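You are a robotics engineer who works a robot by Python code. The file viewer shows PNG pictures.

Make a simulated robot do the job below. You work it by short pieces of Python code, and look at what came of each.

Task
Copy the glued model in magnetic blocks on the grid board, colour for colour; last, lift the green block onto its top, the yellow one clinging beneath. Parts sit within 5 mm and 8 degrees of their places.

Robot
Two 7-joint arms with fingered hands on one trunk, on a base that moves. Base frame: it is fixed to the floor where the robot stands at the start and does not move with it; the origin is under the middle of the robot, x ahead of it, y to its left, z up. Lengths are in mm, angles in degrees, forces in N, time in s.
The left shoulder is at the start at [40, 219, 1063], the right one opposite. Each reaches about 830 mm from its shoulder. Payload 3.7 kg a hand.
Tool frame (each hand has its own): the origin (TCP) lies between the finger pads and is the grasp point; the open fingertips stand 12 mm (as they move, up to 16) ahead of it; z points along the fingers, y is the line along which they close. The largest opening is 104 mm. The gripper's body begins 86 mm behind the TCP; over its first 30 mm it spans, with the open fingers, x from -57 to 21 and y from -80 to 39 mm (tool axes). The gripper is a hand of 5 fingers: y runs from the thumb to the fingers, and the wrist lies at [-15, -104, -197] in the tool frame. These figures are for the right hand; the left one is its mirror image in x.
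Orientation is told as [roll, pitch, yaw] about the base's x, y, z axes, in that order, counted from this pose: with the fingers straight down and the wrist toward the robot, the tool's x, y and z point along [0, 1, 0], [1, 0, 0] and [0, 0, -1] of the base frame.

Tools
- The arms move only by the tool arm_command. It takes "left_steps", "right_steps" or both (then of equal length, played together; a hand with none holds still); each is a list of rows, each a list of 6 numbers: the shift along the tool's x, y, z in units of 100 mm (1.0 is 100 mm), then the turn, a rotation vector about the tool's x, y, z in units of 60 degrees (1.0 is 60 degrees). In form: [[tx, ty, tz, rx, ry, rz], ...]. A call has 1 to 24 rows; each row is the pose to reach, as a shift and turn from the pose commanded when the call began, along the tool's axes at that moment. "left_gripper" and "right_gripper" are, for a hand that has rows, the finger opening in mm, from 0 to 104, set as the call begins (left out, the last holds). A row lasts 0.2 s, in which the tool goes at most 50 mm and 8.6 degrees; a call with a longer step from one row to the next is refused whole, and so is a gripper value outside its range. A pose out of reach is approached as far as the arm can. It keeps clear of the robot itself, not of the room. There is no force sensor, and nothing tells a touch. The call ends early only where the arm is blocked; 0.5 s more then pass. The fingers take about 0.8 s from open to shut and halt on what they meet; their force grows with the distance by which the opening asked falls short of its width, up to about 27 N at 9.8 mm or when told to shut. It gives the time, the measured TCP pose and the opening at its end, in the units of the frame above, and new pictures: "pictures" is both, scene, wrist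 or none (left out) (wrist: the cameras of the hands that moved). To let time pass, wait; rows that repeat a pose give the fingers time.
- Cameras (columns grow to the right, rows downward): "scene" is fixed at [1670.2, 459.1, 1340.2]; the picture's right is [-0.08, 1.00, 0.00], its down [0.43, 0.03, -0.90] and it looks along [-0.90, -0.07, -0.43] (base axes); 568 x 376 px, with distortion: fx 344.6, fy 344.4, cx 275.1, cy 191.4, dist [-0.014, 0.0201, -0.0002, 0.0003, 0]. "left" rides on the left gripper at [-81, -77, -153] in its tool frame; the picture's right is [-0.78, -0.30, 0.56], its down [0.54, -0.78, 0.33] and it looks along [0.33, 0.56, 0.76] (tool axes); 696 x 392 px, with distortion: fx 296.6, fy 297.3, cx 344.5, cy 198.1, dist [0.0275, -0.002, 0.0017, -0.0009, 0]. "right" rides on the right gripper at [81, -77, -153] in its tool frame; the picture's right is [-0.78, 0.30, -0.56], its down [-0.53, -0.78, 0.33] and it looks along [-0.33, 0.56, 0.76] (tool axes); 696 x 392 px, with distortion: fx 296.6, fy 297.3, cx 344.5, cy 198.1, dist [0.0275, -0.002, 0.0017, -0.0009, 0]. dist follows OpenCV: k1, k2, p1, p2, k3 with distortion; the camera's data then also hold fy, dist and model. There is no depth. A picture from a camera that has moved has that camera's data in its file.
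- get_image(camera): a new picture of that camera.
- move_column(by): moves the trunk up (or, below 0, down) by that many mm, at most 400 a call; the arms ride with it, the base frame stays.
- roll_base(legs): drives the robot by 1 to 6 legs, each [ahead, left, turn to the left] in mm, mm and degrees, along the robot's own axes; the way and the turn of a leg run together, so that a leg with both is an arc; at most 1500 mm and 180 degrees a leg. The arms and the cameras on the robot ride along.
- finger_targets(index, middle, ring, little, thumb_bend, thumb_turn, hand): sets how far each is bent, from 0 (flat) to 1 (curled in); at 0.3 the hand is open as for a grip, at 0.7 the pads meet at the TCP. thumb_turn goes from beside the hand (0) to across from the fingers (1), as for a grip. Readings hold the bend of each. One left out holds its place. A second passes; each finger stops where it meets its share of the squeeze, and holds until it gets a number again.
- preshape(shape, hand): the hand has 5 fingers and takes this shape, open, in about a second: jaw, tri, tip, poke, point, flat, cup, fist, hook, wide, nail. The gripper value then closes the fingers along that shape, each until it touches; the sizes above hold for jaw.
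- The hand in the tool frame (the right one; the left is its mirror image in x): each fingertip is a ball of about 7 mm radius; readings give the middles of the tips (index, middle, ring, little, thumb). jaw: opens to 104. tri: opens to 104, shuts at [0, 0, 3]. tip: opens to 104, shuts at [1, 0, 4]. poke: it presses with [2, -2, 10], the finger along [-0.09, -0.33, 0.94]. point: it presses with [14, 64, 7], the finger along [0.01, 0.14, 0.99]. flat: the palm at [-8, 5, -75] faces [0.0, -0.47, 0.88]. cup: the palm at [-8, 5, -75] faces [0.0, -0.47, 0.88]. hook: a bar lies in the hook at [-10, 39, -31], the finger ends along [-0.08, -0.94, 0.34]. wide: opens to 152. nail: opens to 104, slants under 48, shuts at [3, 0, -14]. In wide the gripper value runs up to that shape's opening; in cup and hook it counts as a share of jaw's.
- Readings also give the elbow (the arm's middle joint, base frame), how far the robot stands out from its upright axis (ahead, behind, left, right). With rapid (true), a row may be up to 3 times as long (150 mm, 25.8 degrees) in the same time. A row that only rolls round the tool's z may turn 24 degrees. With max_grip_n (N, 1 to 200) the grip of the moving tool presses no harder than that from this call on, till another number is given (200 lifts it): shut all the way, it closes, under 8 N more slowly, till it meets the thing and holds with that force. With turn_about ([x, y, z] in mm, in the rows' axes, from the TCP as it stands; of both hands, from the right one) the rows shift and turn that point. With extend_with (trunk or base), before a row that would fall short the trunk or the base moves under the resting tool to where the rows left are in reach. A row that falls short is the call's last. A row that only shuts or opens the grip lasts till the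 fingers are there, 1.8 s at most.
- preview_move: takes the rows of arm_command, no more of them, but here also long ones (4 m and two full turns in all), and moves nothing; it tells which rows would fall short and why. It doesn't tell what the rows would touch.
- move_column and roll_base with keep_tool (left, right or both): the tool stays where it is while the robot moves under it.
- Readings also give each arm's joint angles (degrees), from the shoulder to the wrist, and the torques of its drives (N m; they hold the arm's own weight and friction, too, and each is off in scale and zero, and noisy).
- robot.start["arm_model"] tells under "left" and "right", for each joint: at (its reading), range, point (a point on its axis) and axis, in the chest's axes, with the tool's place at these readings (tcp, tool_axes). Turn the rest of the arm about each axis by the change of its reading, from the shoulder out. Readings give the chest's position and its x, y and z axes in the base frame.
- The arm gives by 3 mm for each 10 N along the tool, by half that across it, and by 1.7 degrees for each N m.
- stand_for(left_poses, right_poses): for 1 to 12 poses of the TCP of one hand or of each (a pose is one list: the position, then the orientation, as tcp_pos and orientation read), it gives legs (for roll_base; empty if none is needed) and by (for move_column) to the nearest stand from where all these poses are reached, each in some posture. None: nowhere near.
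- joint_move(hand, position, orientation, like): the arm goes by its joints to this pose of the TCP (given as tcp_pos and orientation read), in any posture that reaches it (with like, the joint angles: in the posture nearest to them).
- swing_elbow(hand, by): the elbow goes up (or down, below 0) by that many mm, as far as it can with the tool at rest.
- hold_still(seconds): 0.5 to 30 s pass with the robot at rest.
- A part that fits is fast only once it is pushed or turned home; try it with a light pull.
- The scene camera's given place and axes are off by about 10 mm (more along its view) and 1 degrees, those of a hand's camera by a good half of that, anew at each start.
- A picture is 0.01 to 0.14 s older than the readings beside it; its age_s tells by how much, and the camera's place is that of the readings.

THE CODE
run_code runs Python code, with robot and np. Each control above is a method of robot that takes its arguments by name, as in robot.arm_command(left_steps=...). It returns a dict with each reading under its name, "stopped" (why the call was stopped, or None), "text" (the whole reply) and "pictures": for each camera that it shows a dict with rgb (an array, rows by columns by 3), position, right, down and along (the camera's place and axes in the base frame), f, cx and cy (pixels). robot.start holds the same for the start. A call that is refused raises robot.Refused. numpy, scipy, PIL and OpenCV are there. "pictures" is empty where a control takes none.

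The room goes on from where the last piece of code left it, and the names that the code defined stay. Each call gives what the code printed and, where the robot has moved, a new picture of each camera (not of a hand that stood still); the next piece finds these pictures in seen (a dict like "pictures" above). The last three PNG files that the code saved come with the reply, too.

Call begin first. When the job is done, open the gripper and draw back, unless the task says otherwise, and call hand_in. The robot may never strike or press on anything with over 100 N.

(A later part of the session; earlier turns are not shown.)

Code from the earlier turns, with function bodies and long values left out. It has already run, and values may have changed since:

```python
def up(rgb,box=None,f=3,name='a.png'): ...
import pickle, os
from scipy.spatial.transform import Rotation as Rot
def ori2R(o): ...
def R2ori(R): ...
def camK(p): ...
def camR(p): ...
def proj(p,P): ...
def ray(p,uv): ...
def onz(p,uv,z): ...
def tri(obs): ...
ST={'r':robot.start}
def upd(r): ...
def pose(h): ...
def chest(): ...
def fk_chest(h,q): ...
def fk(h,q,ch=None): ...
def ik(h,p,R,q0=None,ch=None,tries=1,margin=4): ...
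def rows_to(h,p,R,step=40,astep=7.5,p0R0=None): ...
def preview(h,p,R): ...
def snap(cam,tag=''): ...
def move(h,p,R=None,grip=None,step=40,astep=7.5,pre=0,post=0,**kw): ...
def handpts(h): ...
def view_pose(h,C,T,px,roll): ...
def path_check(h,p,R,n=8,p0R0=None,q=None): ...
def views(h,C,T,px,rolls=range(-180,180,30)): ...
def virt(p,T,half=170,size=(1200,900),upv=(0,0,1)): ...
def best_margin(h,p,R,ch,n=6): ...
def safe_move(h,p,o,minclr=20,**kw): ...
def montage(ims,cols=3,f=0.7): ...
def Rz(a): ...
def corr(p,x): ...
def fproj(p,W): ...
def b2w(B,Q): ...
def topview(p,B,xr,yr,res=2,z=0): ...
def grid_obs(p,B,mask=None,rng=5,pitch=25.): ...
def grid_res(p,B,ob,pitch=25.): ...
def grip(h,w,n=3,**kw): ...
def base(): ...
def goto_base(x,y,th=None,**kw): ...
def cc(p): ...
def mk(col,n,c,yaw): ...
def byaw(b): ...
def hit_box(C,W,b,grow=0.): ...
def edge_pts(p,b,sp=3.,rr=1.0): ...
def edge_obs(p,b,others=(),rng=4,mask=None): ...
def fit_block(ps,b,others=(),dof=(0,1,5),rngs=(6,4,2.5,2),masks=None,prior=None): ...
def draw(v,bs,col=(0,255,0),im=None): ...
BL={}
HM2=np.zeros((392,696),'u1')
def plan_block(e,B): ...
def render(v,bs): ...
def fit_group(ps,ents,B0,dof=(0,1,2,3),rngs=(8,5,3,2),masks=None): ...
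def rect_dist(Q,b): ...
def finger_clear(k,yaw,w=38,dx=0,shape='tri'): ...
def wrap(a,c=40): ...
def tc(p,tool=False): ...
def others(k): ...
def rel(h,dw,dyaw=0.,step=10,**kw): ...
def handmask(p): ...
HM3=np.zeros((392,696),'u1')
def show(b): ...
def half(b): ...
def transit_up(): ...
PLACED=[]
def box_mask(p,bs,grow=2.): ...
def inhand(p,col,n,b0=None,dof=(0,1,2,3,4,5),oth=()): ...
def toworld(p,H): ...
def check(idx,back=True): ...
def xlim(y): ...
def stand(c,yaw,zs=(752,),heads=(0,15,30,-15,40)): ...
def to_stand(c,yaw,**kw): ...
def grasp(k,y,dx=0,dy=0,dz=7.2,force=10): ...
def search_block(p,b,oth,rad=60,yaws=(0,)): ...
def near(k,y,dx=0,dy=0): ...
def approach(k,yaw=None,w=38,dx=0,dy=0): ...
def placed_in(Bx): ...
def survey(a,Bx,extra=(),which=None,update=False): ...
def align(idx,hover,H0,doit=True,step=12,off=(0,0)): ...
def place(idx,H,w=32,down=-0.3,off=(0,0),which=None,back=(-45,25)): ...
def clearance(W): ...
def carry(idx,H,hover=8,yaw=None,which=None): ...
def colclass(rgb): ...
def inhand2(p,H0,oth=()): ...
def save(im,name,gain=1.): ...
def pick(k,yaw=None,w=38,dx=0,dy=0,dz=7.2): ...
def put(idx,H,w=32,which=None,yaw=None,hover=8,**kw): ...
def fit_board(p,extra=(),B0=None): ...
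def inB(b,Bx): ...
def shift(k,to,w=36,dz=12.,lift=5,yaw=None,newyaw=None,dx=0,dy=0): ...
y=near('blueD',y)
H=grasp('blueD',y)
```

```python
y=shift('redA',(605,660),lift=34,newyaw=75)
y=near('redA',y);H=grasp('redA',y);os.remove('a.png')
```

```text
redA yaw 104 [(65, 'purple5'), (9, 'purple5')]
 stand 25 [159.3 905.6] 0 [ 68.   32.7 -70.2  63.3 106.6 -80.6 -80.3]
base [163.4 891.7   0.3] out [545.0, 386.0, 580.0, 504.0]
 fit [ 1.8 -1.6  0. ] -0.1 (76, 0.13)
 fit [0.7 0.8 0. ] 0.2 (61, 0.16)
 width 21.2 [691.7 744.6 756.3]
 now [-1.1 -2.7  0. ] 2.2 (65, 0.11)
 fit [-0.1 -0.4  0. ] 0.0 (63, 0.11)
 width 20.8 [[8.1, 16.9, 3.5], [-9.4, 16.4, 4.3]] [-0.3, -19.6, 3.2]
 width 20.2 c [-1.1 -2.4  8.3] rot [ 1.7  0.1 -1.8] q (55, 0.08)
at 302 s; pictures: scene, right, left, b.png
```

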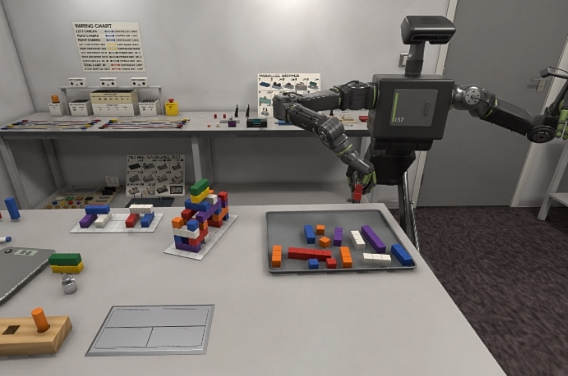

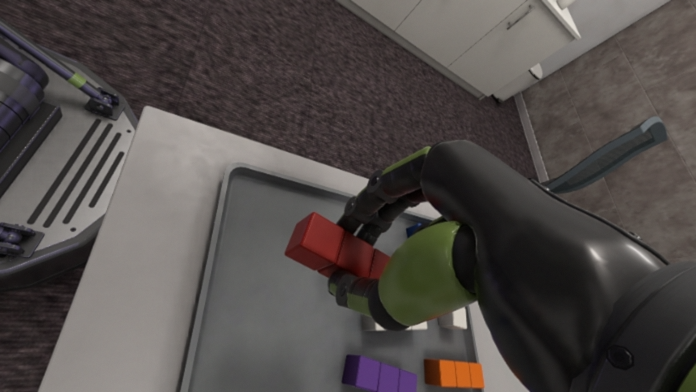

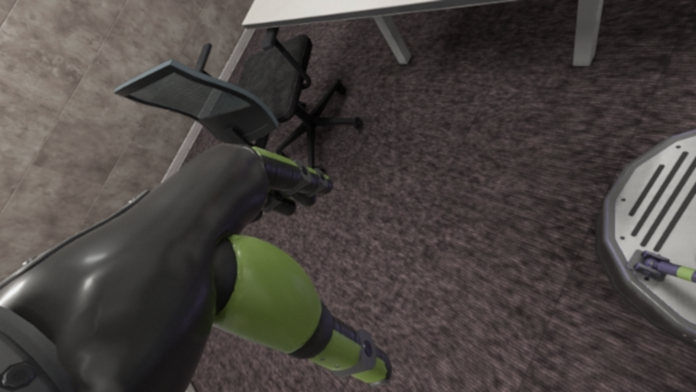

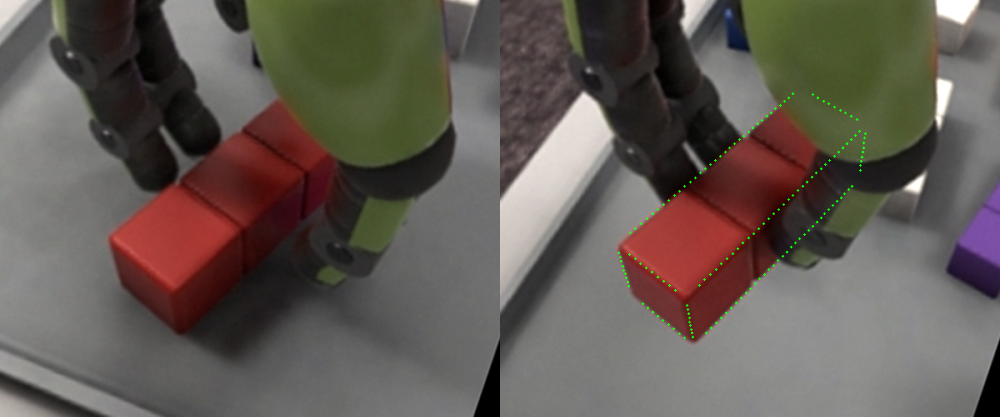

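```python
put(6,H,w=32,which=[0,1,5],hover=14,back=(-45,25))
```

```text
base [156.4   3.1   0.2] out [510.0, 389.0, 583.0, 508.0]
base [217.4 -87.9   0. ] out [511.0, 388.0, 582.0, 510.0]
 hand c [-0.5 -2.9  8.3] rot [ 1.7  0.1 -1.8] q (50, 0.41) | board [ 0.9  0.8 -1.2  0.2] (14, 16, 215) 0.07 | off [-1.8  1.5 61.3] 1.4
   #0 purple3 err [-0.3 -1.1] yaw 1.2 q (40, 0.19)
   #1 white3 err [0.1 1. ] yaw -0.6 q (67, 0.23)
   #5 blue3 err [ 0.5 -0.8] yaw -0.0 q (63, 0.14)
 hand c [-0.7 -2.8  8.3] rot [ 1.7  0.1 -1.9] q (42, 0.27) | board [ 0.9  0.9 -1.1  0.2] (14, 16, 219) 0.07 | off [-1.7  1.3 61.2] 1.5
 hand c [-0.7 -3.   8.3] rot [ 1.7  0.1 -2.4] q (41, 0.15) | board [ 0.6  0.2 -1.1  0.1] (13, 14, 163) 0.1 | off [-0.1 -0.4 13.4] 0.6
 hand c [-0.7 -2.9  8.3] rot [ 1.7  0.1 -2.5] q (40, 0.11) | board [ 0.6  0.2 -1.2  0.1] (13, 14, 165) 0.09 | off [-0.  -0.5 13.5] 0.7
 hand c [-1.2 -3.6  8.3] rot [ 1.7  0.1 -3.1] q (36, 0.13) | board [ 0.4 -0.   0.   0.1] (13, 14, 149) 0.1 | off [-0.8  0.1  0.8] 0.7
 open 33.3 [[8.5, 23.5, 3.6], [-9.4, 23.8, 4.0]] [0.1, -24.0, 2.9]
 board [ 0.2  0.3 -0.6  0. ] (11, 11, 169) 0.06
   #0 purple3 err [ 0.  -1.4] yaw -0.0 q (22, 0.07)
   #1 white3 err [0.3 0.1] yaw -0.5 q (32, 0.07)
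   #5 blue3 err [ 0.2 -0.6] yaw 0.0 q (69, 0.19)
   #6 red3 err [-0.1  0.4] yaw 0.8 q (64, 0.2)
at 320 s; pictures: scene, right, left, a.png
```

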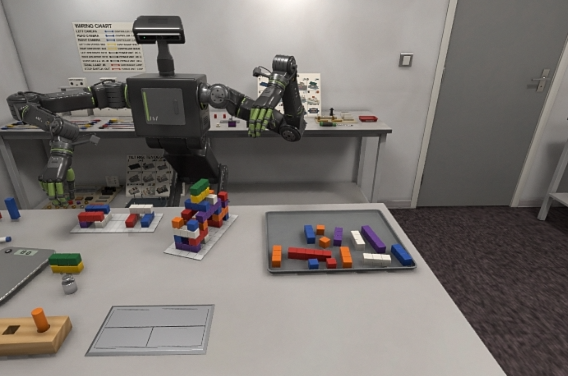

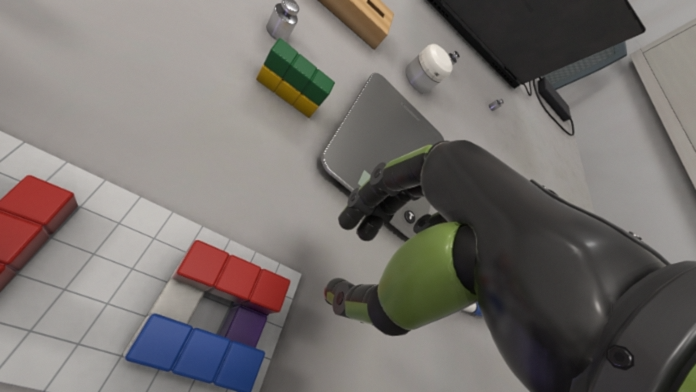

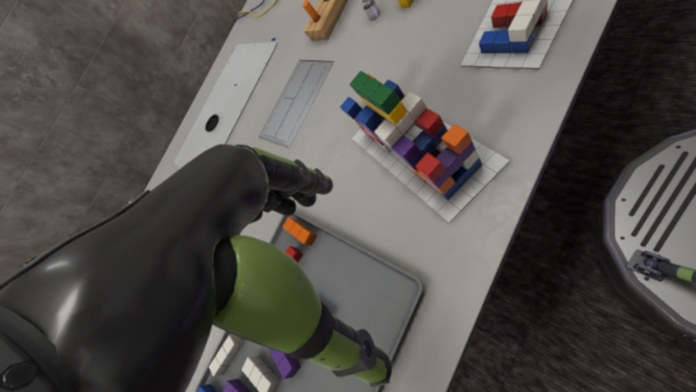

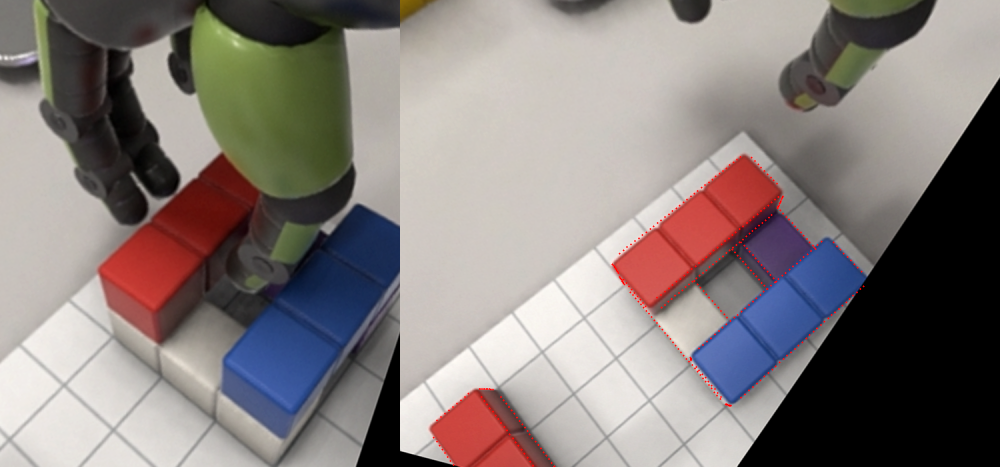

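```python
y=approach('orangeA',w=35);print(finger_clear('orangeA',y,35),ST['r']['right_joint angles'],ST['r']['right_elbow'])
```

```text
orangeA yaw 92 [(5, 'whiteA'), (2, 'red5')]
 stand 24 [196.1 656.4] 15 [ 69.6  33.2 -68.5  50.2 105.  -71.3 -69.7]
base [199.7 650.7  -0.3] out [515.0, 387.0, 580.0, 531.0]
base [193.6 654.5  15.3] out [516.0, 387.0, 581.0, 530.0]
 fit [ 1.9 -0.9  0. ] 0.1 (85, 0.07)
 fit [-0.5 -0.7  0. ] -0.0 (66, 0.1)
[(7, 'whiteA'), (1, 'red5')] [74.3, 33.8, -80.0, 48.1, 115.0, -67.7, -72.9] [589.2, 372.8, 1024.6]
at 332 s; pictures: scene, right, left, a.png
```

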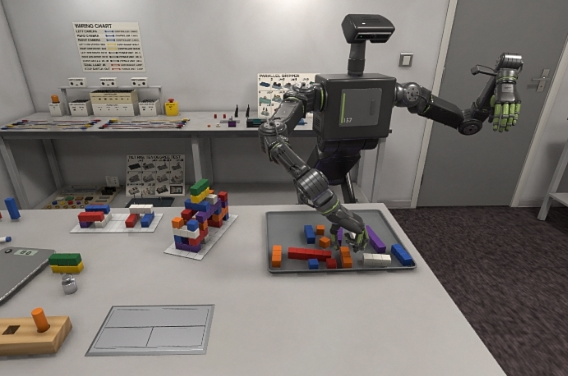

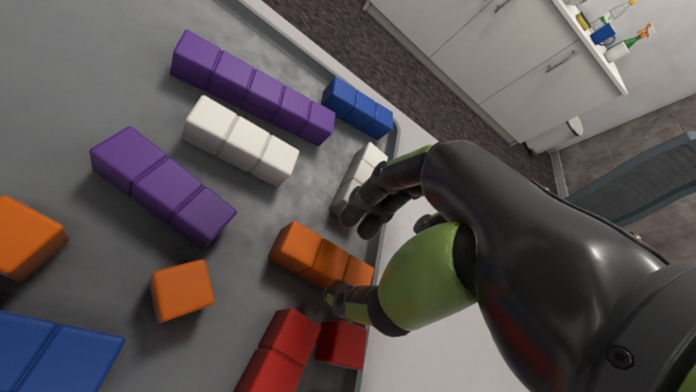

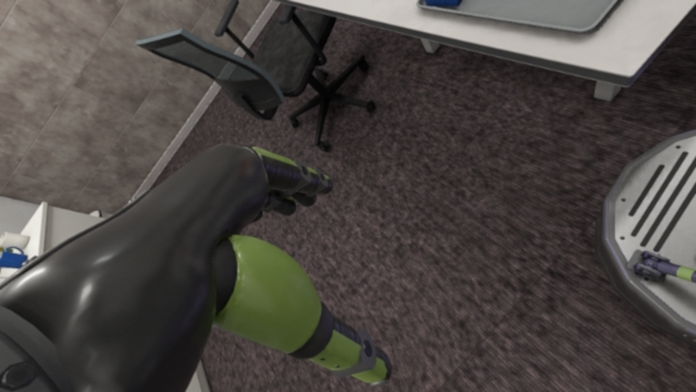

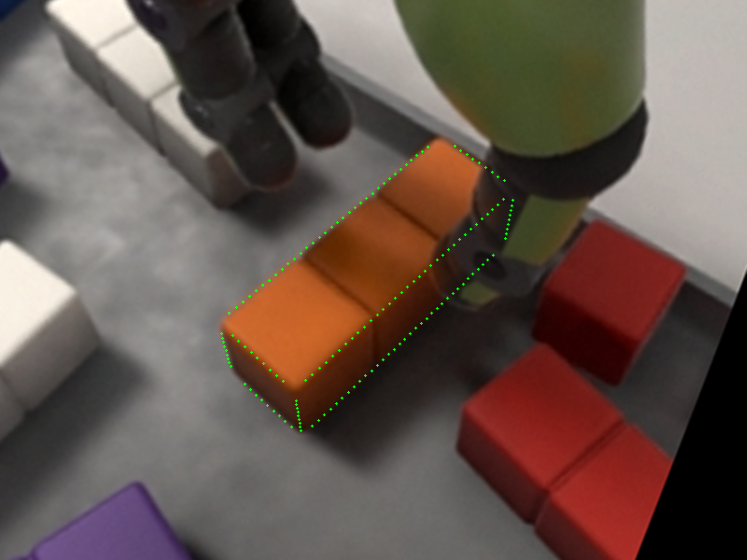

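```python
H=grasp('orangeA',y,dy=1.);os.remove('a.png')
put(7,H,w=32,which=[2,3,4],hover=14,back=(-45,25))
```

```text
width 23.0 [[9.4, 18.4, 4.3], [-8.9, 17.5, 3.6]] [-0.3, -19.1, 3.0]
 width 20.9 c [-0.8 -0.9  7.5] rot [1.5 0.  1.2] q (55, 0.11)
base [199.  659.4  -0. ] out [504.0, 384.0, 579.0, 512.0]
base [203.7  65.6  -0.2] out [505.0, 384.0, 580.0, 511.0]
 hand c [-0.9 -1.5  7.5] rot [ 1.5 -0.   0.6] q (35, 0.12) | board [-0.1  1.2  0.7 -0. ] (6, 5, 224) 0.06 | off [-1.8  0.5 58.3] -0.6
   #2 red3 err [-0.3  0.1] yaw 2.2 q (37, 0.13)
   #3 blue3 err [-0.9  1.1] yaw 0.6 q (65, 0.1)
   #4 white3 err [-0.8  0.2] yaw -1.6 q (72, 0.25)
 hand c [-0.9 -1.6  7.5] rot [ 1.5 -0.   0.8] q (35, 0.12) | board [-0.1  1.2  0.8 -0. ] (6, 5, 225) 0.06 | off [-1.9  0.4 58.1] -0.8
 hand c [-0.6 -2.7  7.5] rot [1.5 0.  2.5] q (31, 0.24) | board [-0.6  1.3  0.2 -0.1] (5, 2, 171) 0.08 | off [-0.9 -0.  14.7] -1.4
 hand c [-0.7 -2.   7.5] rot [1.5 0.  2. ] q (33, 0.23) | board [-0.6  1.3  0.  -0.1] (5, 2, 179) 0.07 | off [-0.2 -0.1 14.8] -0.8
 hand c [-0.9 -1.8  7.5] rot [ 1.5 -0.   0.4] q (38, 0.21) | board [0.1 0.2 0.9 0. ] (5, 2, 138) 0.06 | off [ 0.9 -0.5  0.9] 1.3
 open 31.6 [[9.3, 23.0, 3.6], [-9.2, 22.7, 3.1]] [0.2, -24.1, 3.6]
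 board [ 0.4 -1.1  0.1  0.1] (10, 6, 203) 0.07
   #2 red3 err [ 0.5 -0.1] yaw 1.7 q (24, 0.03)
   #3 blue3 err [-0.8  0.7] yaw 1.1 q (23, 0.12)
   #4 white3 err [-0.6  0.1] yaw -0.9 q (55, 0.11)
   #7 orange3 err [0.2 0. ] yaw 0.4 q (73, 0.08)
at 353 s; pictures: scene, right, left, a.png
```

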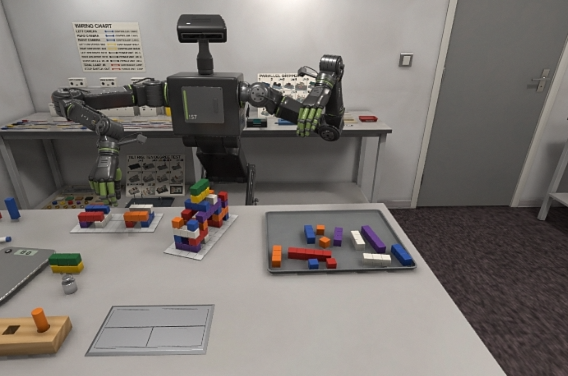

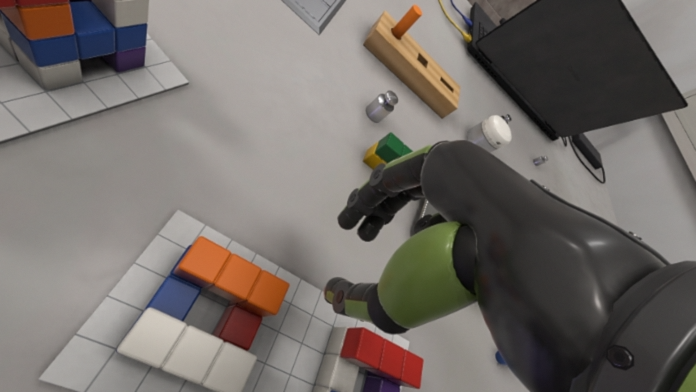

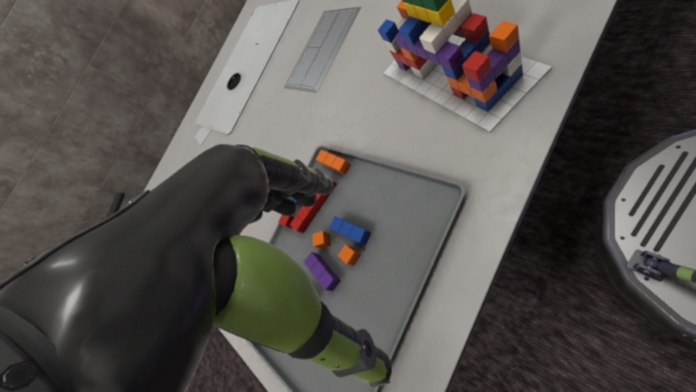

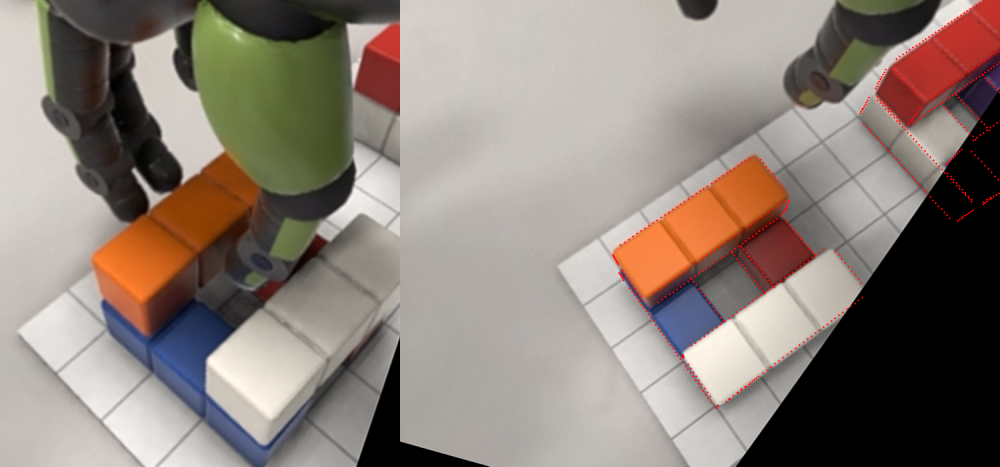

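```python
H=pick('whiteA',w=35,dz=9.)
```

```text
whiteA yaw -2 [(58, 'blueA'), (9, 'purple5')]
 stand 22 [206.6 576. ] 30 [ 71.4  35.1 -82.7  85.2  38.1 -81.3  86.2]
base [197.4 582.4   0.5] out [504.0, 383.0, 579.0, 456.0]
base [209.5 579.9  29.9] out [504.0, 384.0, 579.0, 457.0]
 fit [ 0.2 -0.2  0. ] 0.2 (69, 0.2)
 fit [-0.1  0.7  0. ] 0.4 (50, 0.17)
 width 19.1 [[9.2, 15.9, 4.0], [-8.1, 18.0, 4.4]] [-0.3, -18.2, 3.9]
 width 18.4 c [-0.8 -2.5  9.5] rot [-0.2 -1.1 -3. ] q (49, 0.13)
at 368 s; pictures: scene, right, left, b.png
```

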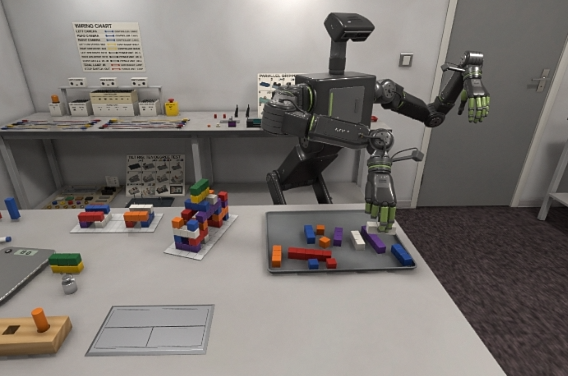

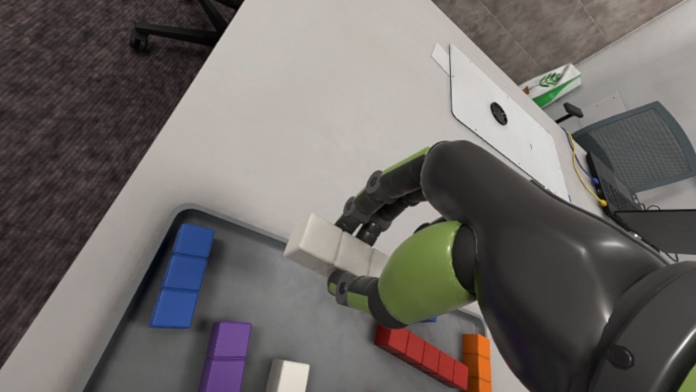

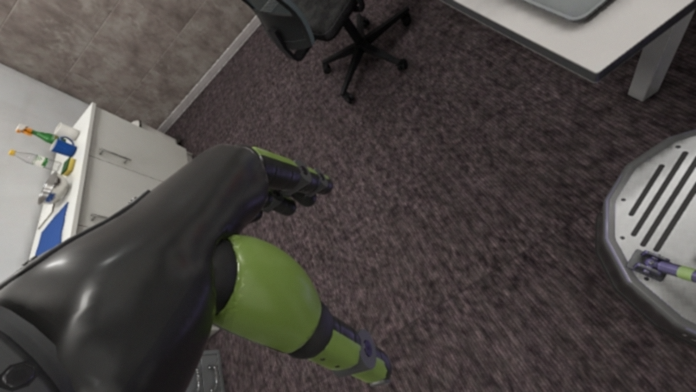

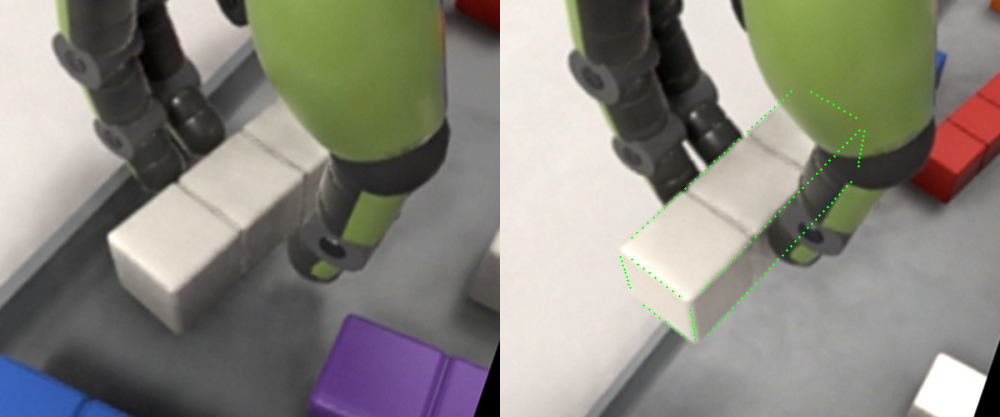

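```python
print('leg',onz(seen['left'],[(630,95),(650,100)],0),'base edge',onz(seen['left'],[(604,200),(640,148)],200),base())
put(8,H,w=36,which=[5,6],hover=14,back=(-45,25))
```

```text
leg [[726.7 433.5   0. ]
 [677.2 414.    0. ]] base edge [[418.7 755.5 200. ]
 [495.  614.9 200. ]] [209.5 579.9  29.9]
base [205.7 577.8   0.1] out [528.0, 380.0, 576.0, 515.0]
base [ 195.3 -113.9   -0.3] out [528.0, 380.0, 576.0, 514.0]
 hand c [-0.8 -2.9  9.5] rot [-0.2 -1.1 -1.3] q (45, 0.17) | board [ 1.5 -0.5  2.3  0.1] (9, 13, 291) 0.06 | off [-0.8 -1.2 59. ] 1.2
   #5 blue3 err [ 1.1 -0.5] yaw -0.8 q (60, 0.17)
   #6 red3 err [-0.2  0.4] yaw 1.6 q (42, 0.17)
 hand c [-0.8 -2.9  9.5] rot [-0.2 -1.1 -1.2] q (41, 0.16) | board [ 1.4 -0.6  2.4  0.1] (9, 13, 299) 0.06 | off [-0.8 -1.2 58.9] 1.1
 hand c [-0.7 -2.9  9.5] rot [-0.2 -1.1 -3.3] q (43, 0.2) | board [ 1.4 -1.6  0.5  0. ] (7, 12, 273) 0.05 | off [-0.5  0.8 13.7] 2.2
 hand c [-0.7 -2.9  9.5] rot [-0.2 -1.1 -3.1] q (44, 0.22) | board [ 1.4 -1.6  0.4  0. ] (7, 12, 281) 0.06 | off [-0.5  0.8 13.8] 2.0
 hand c [-0.7 -2.9  9.5] rot [-0.2 -1.1 -3. ] q (39, 0.18) | board [ 1.  -0.6  0.8  0.2] (7, 12, 296) 0.05 | off [ 0.8 -0.4 14.4] -0.2
 hand c [-0.6 -2.9  9.5] rot [-0.2 -1.1 -3.3] q (44, 0.17) | board [ 1.  -0.6  0.8  0.2] (7, 12, 307) 0.05 | off [ 0.7 -0.4 14.4] 0.1
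 hand c [-0.8 -2.7  9.5] rot [-0.2 -1.1 -2.1] q (40, 0.22) | board [ 0.9 -0.2  1.9  0.2] (7, 12, 281) 0.06 | off [ 0.6 -0.4  0.1] -1.1
 open 34.6 [[9.7, 25.8, 4.0], [-9.2, 24.4, 3.7]] [0.3, -26.4, 3.0]
 board [ 2.1 -1.5  0.9 -0.2] (12, 15, 348) 0.06
   #5 blue3 err [ 1.1 -0.5] yaw 1.0 q (44, 0.15)
   #6 red3 err [-0.2  0.3] yaw 0.7 q (49, 0.14)
   #8 white3 err [ 0.4 -0.3] yaw -0.4 q (81, 0.25)
at 387 s; pictures: scene, right, left, a.png
```

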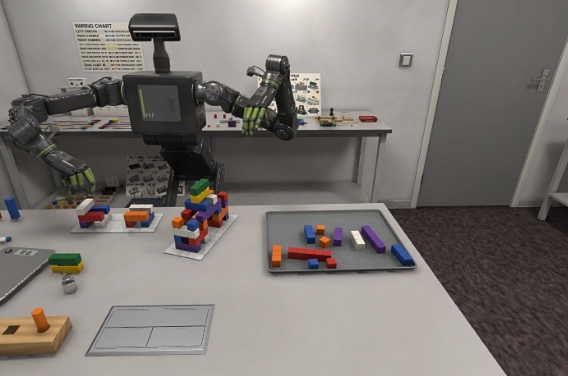

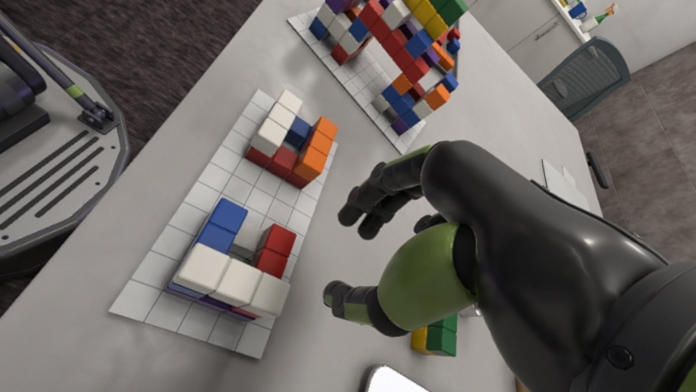

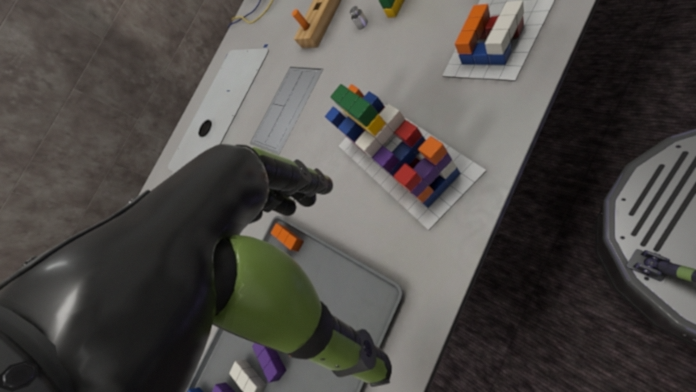

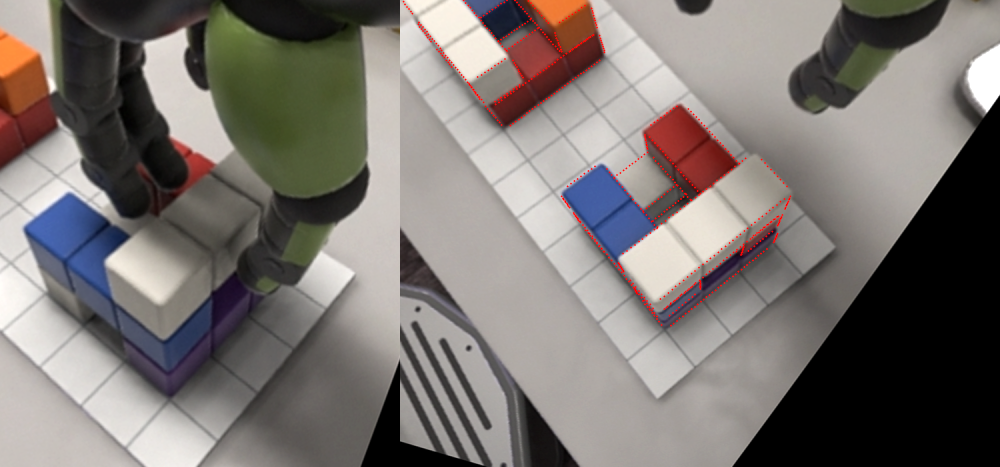

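```python
for dx in(-16,-20,-23): print(dx,finger_clear('orangeB',92,34,dx))
y=approach('orangeB',w=34,dx=-20);print(finger_clear('orangeB',y,34,-20),ST['r']['right_elbow'])
```

```text
-16 [(4, 'red5'), (51, 'red5')]
-20 [(8, 'red5'), (52, 'red5')]
-23 [(11, 'red5'), (53, 'red5')]
orangeB yaw 92 [(8, 'red5'), (52, 'red5')]
 stand 24 [205.3 458.9] 15 [ 69.6  33.3 -68.6  50.3 105.  -71.2 -69.5]
base [197.7 464.8  -0.2] out [513.0, 376.0, 573.0, 532.0]
base [207.  454.   15.1] out [513.0, 377.0, 572.0, 533.0]
  move err [-1.5  2.7 -0.8] 0.3 
 fit [ 0.6 -1.8  0. ] 0.3 (80, 0.13)
 fit [ 0.4 -0.3  0. ] -0.0 (80, 0.11)
[(9, 'red5'), (54, 'red5')] [605.0, 204.8, 1036.3]
at 398 s; pictures: scene, right, left, a.png
```

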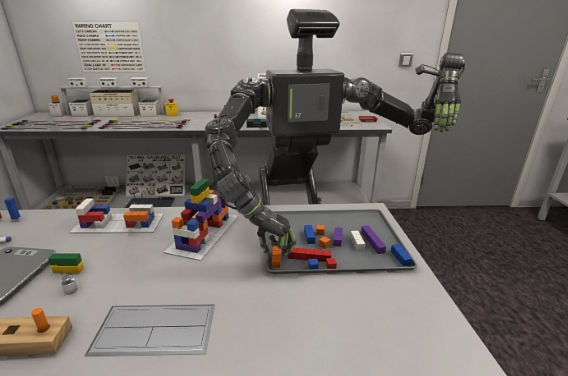

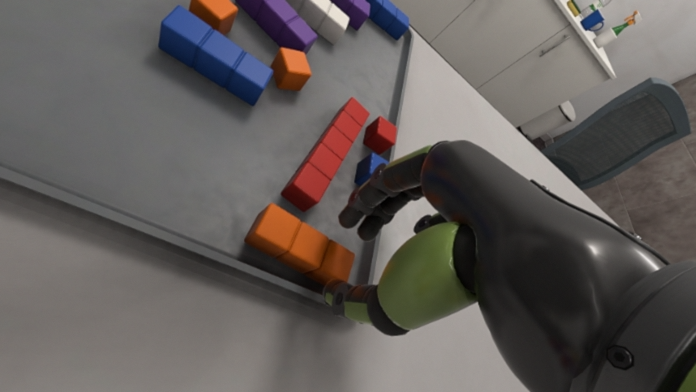

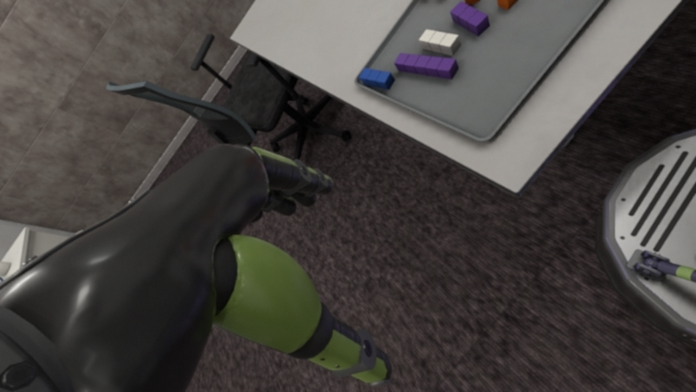

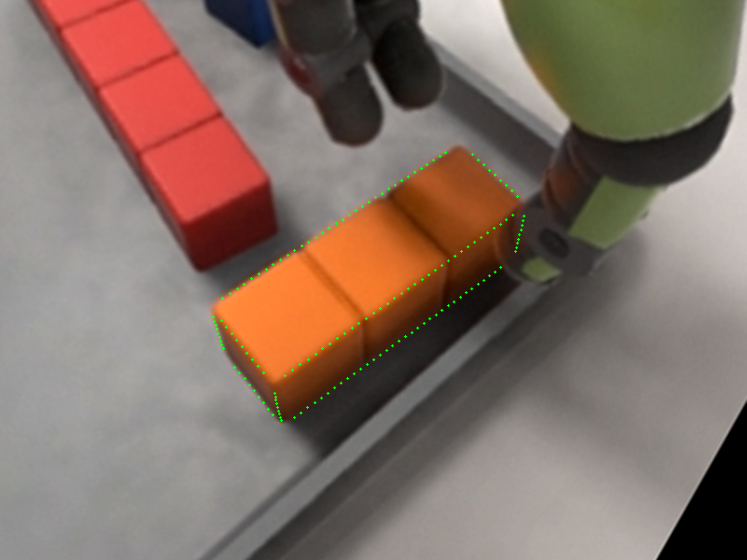

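```python
def shift2(k,y,to,dz=12.,lift=34,newyaw=None,dx=0,dy=0,force=10):
    b=BL[k];R=ori2R((0,0,y))
    move('right',b['c']+[0,0,dz]+R@np.array([dx,dy,0]),R,step=8); a1=snap('right')
    r=grip('right',0,n=1,max_grip_n=force);print(' width',r['right_gripper_width'],pose('right')[0])
    assert 16<r['right_gripper_width']<27
    rel('right',(0,0,lift),step=6); a2=snap('right')
    H=inhand(a2,b['col'],b['n'],dict(col=b['col'],n=b['n'],c=np.array([-dx,-1,dz]),R=np.eye(3)));print(' held',show(H))
    save(np.hstack([virt(tc(x,True),(0,0,10),half=80,size=(500,450),upv=(0,0,-1))['rgb'] for x in(a1,a2)]),'a.png',1.3)
    assert H['q'][0]>20 and np.degrees(np.linalg.norm(Rot.from_matrix(H['R']).as_rotvec()))<8
    y2=y if newyaw is None else newyaw; R2=ori2R((0,0,y2)); tgt=np.r_[to,745.3]
    move('right',tgt+[0,0,dz+lift]+R2@np.array([dx,0,0]),R2,step=15,astep=5)
    move('right',tgt+[0,0,dz]+R2@np.array([dx,0,0]),R2,step=7)
    grip('right',38,n=1); rel('right',(0,0,26),step=10)
    b=dict(b);b['c']=tgt;b['R']=Rz(y2-y)@b['R']; a=snap('right');b2=fit_block([tc(a)],b,others(k),masks=[HM2]);print(' now',b2['c']-tgt,round(byaw(b2)-byaw(b),1),b2['q']);BL[k]=b2
    return y2
y=shift2('orangeB',y,(735,420),dx=-17,newyaw=80)
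print(finger_clear('orangeB',y))
y=near('orangeB',y);H=grasp('orangeB',y);os.remove('a.png')
```

```text
width 19.6 [859.7 400.1 757.5]
 held c [17.5 -3.3 12.4] rot [ 0.8 -1.2 -2.2] q (64, 0.06)
 now [-0.4 -4.8  0. ] 1.4 (71, 0.09)
[(24, 'blueB'), (81, 'red5')]
 fit [0.1 0.8 0. ] -0.4 (63, 0.08)
 width 19.4 [[8.4, 16.2, 4.6], [-9.5, 15.9, 3.9]] [-0.1, -18.8, 3.5]
 width 19.4 c [-0.2 -2.7  7.4] rot [ 0.9 -0.2  0.7] q (53, 0.1)
at 414 s; pictures: scene, right, b.png
```

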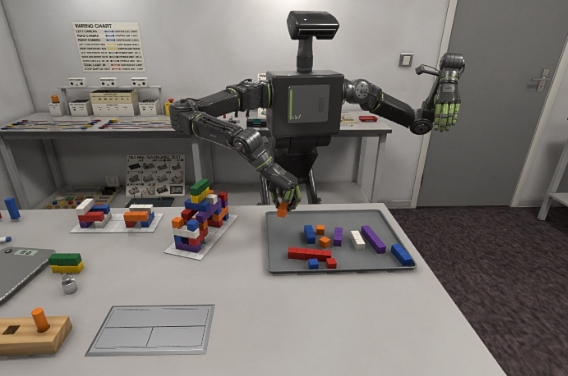

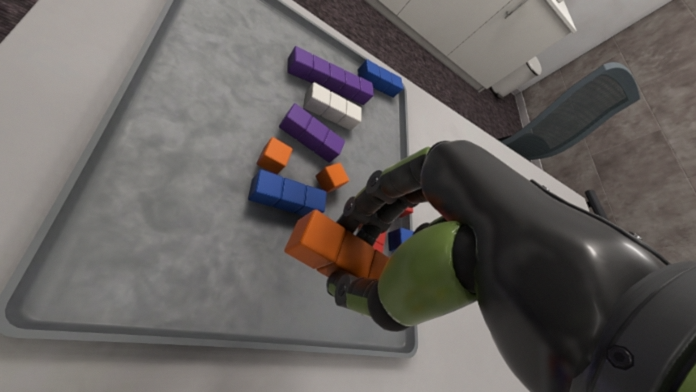

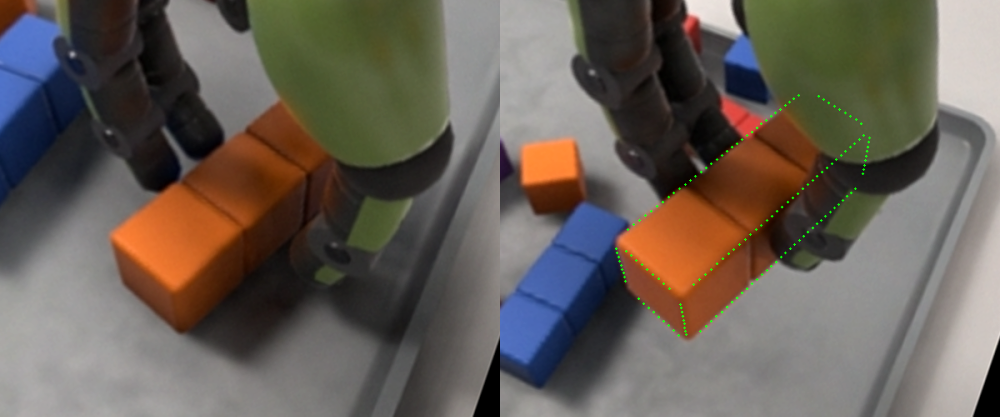

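```python
put(9,H,w=32,which=[5,6,8],hover=14,back=(-45,25))
print(finger_clear('blueB',98,35,-8),finger_clear('blueB',98,35,-5),finger_clear('purpleA',82,34,0),finger_clear('purpleA',82,34,10),finger_clear('blueA',106,34,0))
```

```text
base [204.9 460.3   0.1] out [529.0, 378.0, 574.0, 516.0]
base [189.6 -67.8  -0.3] out [529.0, 378.0, 573.0, 516.0]
 hand c [-0.8 -2.8  7.4] rot [ 0.9 -0.2  1.1] q (42, 0.13) | board [ 1.6 -1.6  1.5  0.1] (5, 11, 318) 0.06 | off [-1.9  1.7 59.8] -1.4
   #5 blue3 err [ 0.5 -0.7] yaw 0.2 q (53, 0.11)
   #6 red3 err [ 0.1 -0.1] yaw 1.6 q (50, 0.15)
   #8 white3 err [ 0.5 -0.3] yaw -0.5 q (65, 0.2)
 hand c [-0.8 -2.9  7.4] rot [ 0.9 -0.2  1.3] q (43, 0.13) | board [ 1.6 -1.6  1.6  0.1] (5, 11, 331) 0.06 | off [-1.9  1.6 59.7] -1.6
 hand c [-0.6 -3.2  7.4] rot [ 0.9 -0.2  1.3] q (43, 0.24) | board [ 1.1 -0.5  0.3 -0. ] (6, 11, 289) 0.06 | off [ 0.7 -0.7 14.3] -0.1
 hand c [-0.5 -3.6  7.4] rot [ 0.9 -0.2  2.5] q (45, 0.25) | board [ 1.1 -0.5  0.3 -0. ] (6, 11, 273) 0.06 | off [ 0.5 -1.2 14.4] -1.3
 hand c [-1.2 -3.5  7.4] rot [ 0.9 -0.2  1. ] q (37, 0.13) | board [ 0.9 -1.2  1.1  0.1] (5, 11, 247) 0.07 | off [ 1.1  0.4 -0.1] 1.7
 open 32.7 [[9.3, 21.8, 3.9], [-8.4, 22.9, 3.6]] [-0.1, -23.8, 2.5]
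 board [ 1.4 -1.2  0.4  0. ] (9, 15, 272) 0.05
   #5 blue3 err [0.5 0. ] yaw 0.2 q (23, 0.07)
   #6 red3 err [-0.3 -0. ] yaw 1.1 q (24, 0.08)
   #8 white3 err [ 0.1 -0.2] yaw -0.3 q (50, 0.08)
   #9 orange3 err [0.2 0.5] yaw 3.2 q (72, 0.14)
[(0, 'orangec2'), (44, 'orangec2')] [(-3, 'orangec2'), (43, 'orangec2')] [(-3, 'whiteB'), (9, 'orangec2')] [(-4, 'whiteB'), (8, 'orangec2')] [(51, 'purple5'), (25, 'purple5')]
at 429 s; pictures: scene, right, left, a.png
```

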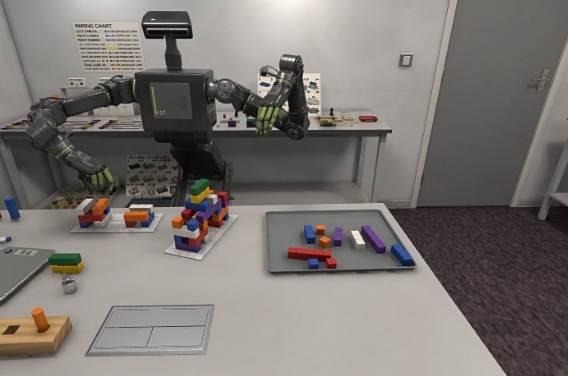

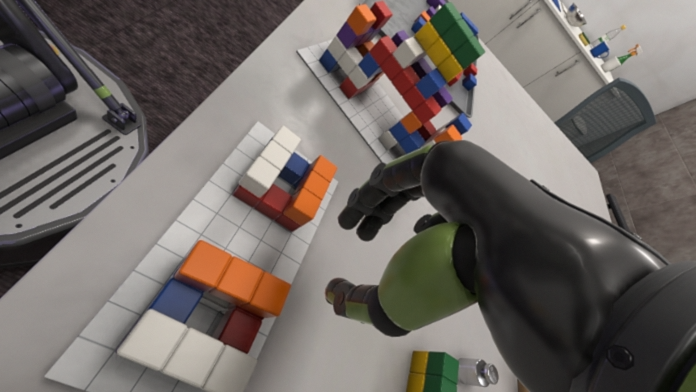

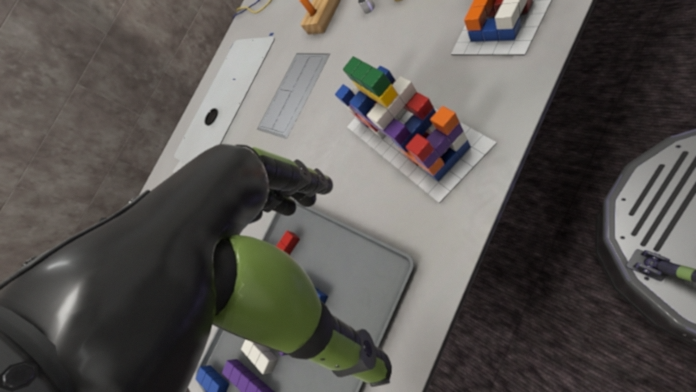

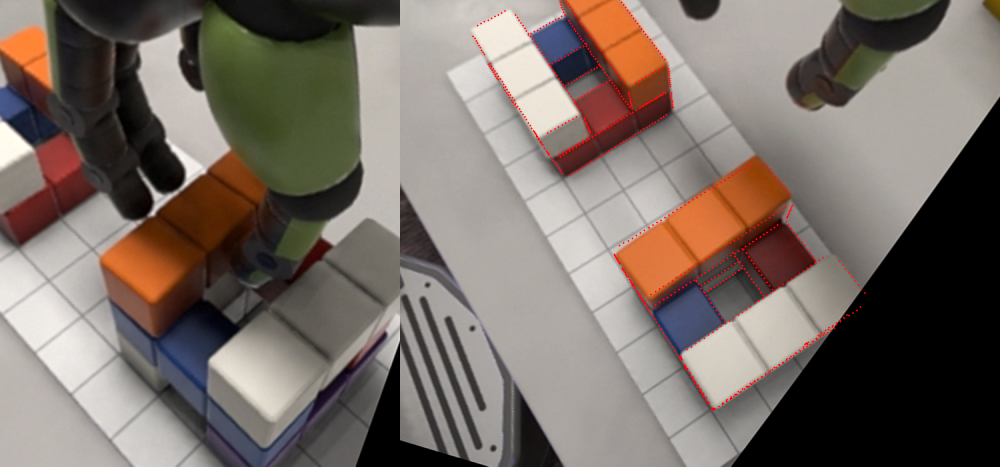

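```python
PLACED[9]['R']=Rz(3)@PLACED[9]['R']
def inhand2(p,H0,oth=()):
    return fit_block([tc(p,True)],H0,oth,dof=(0,1,5),masks=[HM3],rngs=(4,2.5,2),prior=np.array([1.5,1.5,2.,.7,.7,1.2]))
y=approach('blueA',w=35);print(ST['r']['right_joint angles'])
y=shift2('blueA',y,(835,680),newyaw=20)
print(finger_clear('blueA',y,35))
```

```text
blueA yaw 106 [(52, 'purple5'), (24, 'purple5')]
 stand 22 [177.8 652.4] 30 [ 69.4  33.8 -68.7  51.4 104.7 -70.2 -67.9]
base [176.4 653.   -0.2] out [518.0, 374.0, 570.0, 535.0]
base [181.2 654.3  29.9] out [518.0, 374.0, 571.0, 534.0]
 fit [-0.2 -1.3  0. ] -0.3 (69, 0.17)
 fit [0.4 0.6 0. ] 0.6 (48, 0.2)
[73.1, 34.4, -81.4, 48.8, 115.9, -65.0, -72.6]
 width 21.9 [808.1 762.  757.1]
 held c [ 0.2 -1.2 12.9] rot [2.2 2.  0.8] q (48, 0.07)
 now [-2.2 -2.1  0. ] -0.6 (64, 0.09)
[(53, 'purple5'), (23, 'whiteB')]
at 453 s; pictures: scene, right, left, a.png
```

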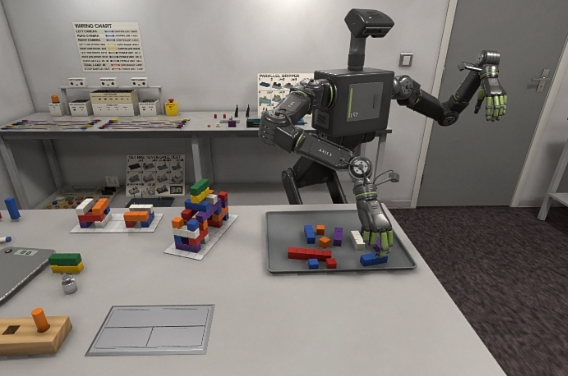

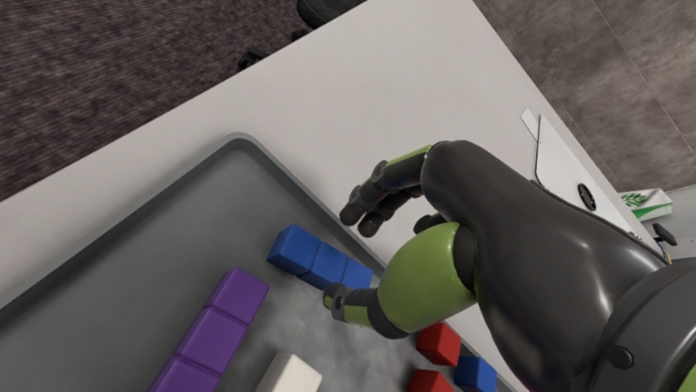

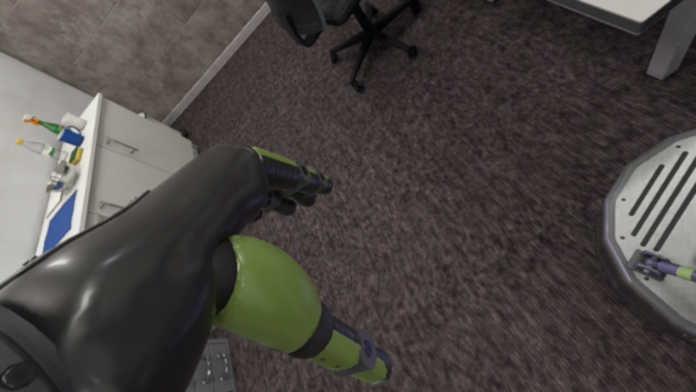

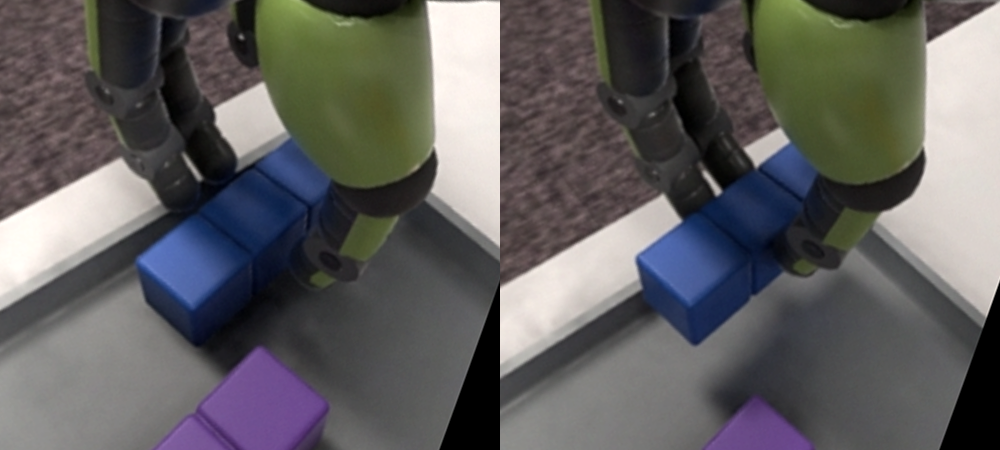

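```python
grip('right',35,n=1)
y=near('blueA',y);H=grasp('blueA',y,dz=8.5)
put(10,H,w=36,which=[4,7,9],hover=14,back=(-45,25))
```

```text
fit [-0.   0.8  0. ] 0.1 (71, 0.08)
 width 18.7 [[8.7, 16.0, 4.5], [-9.0, 17.8, 4.1]] [0.4, -18.0, 2.9]
 width 17.9 c [ 0.1 -1.2  8.9] rot [ 0.  -0.9 -0.4] q (60, 0.11)
base [180.3 652.8   0.1] out [533.0, 377.0, 573.0, 514.0]
base [179.7  34.1   0.3] out [533.0, 377.0, 570.0, 517.0]
 hand c [-0.8 -1.2  8.9] rot [ 0.  -0.9 -0.1] q (33, 0.09) | board [ 1.9 -1.2  0.4 -0.1] (10, 15, 136) 0.07 | off [-0.5  3.2 58.3] 0.3
   #4 white3 err [-0.5  0.2] yaw -0.8 q (88, 0.14)
   #7 orange3 err [ 0.4 -0.1] yaw 0.6 q (38, 0.12)
   #9 orange3 err [-0.  0.] yaw 3.0 q (0, 9)
 hand c [-0.7 -1.3  8.9] rot [ 0.  -0.9 -0.1] q (31, 0.09) | board [ 1.9 -1.2  0.4 -0.1] (10, 15, 137) 0.07 | off [-0.6  3.2 58.3] 0.3
 hand c [-0.6 -1.7  8.9] rot [ 0.  -0.9 -0.2] q (33, 0.33) | board [ 1.6 -0.2  0.5  0.1] (10, 15, 98) 0.06 | off [ 0.  -0.6 14.7] -0.2
 hand c [-0.5 -1.7  8.9] rot [ 0.  -0.9  0.3] q (40, 0.52) | board [ 1.5 -0.2  0.6  0.1] (10, 15, 92) 0.06 | off [ 0.  -0.6 14.6] -0.7
 hand c [-0.4 -2.1  8.9] rot [ 0.  -0.9  1.6] q (39, 0.25) | board [ 2.7 -0.   0.5  0.1] (9, 14, 90) 0.07 | off [-0.1  0.5 -0.4] -1.5
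 open 33.8 [[9.0, 25.3, 4.2], [-9.1, 24.2, 3.3]] [0.0, -25.5, 3.6]
  move err [-1.9 -2.4 -0.2] 0.1 
  move err [-0.3  0.7  3.1] 0.1 
 board [ 1.5 -0.6  1.8 -0.1] (9, 12, 165) 0.07
   #4 white3 err [-0.5 -0.1] yaw -1.3 q (52, 0.09)
   #7 orange3 err [ 0.2 -0.4] yaw 0.2 q (43, 0.07)
   #9 orange3 err [-0.  0.] yaw 3.0 q (0, 9)
   #10 blue3 err [-0.8  0.8] yaw 0.1 q (68, 0.14)
at 477 s; pictures: scene, right, left, a.png
```

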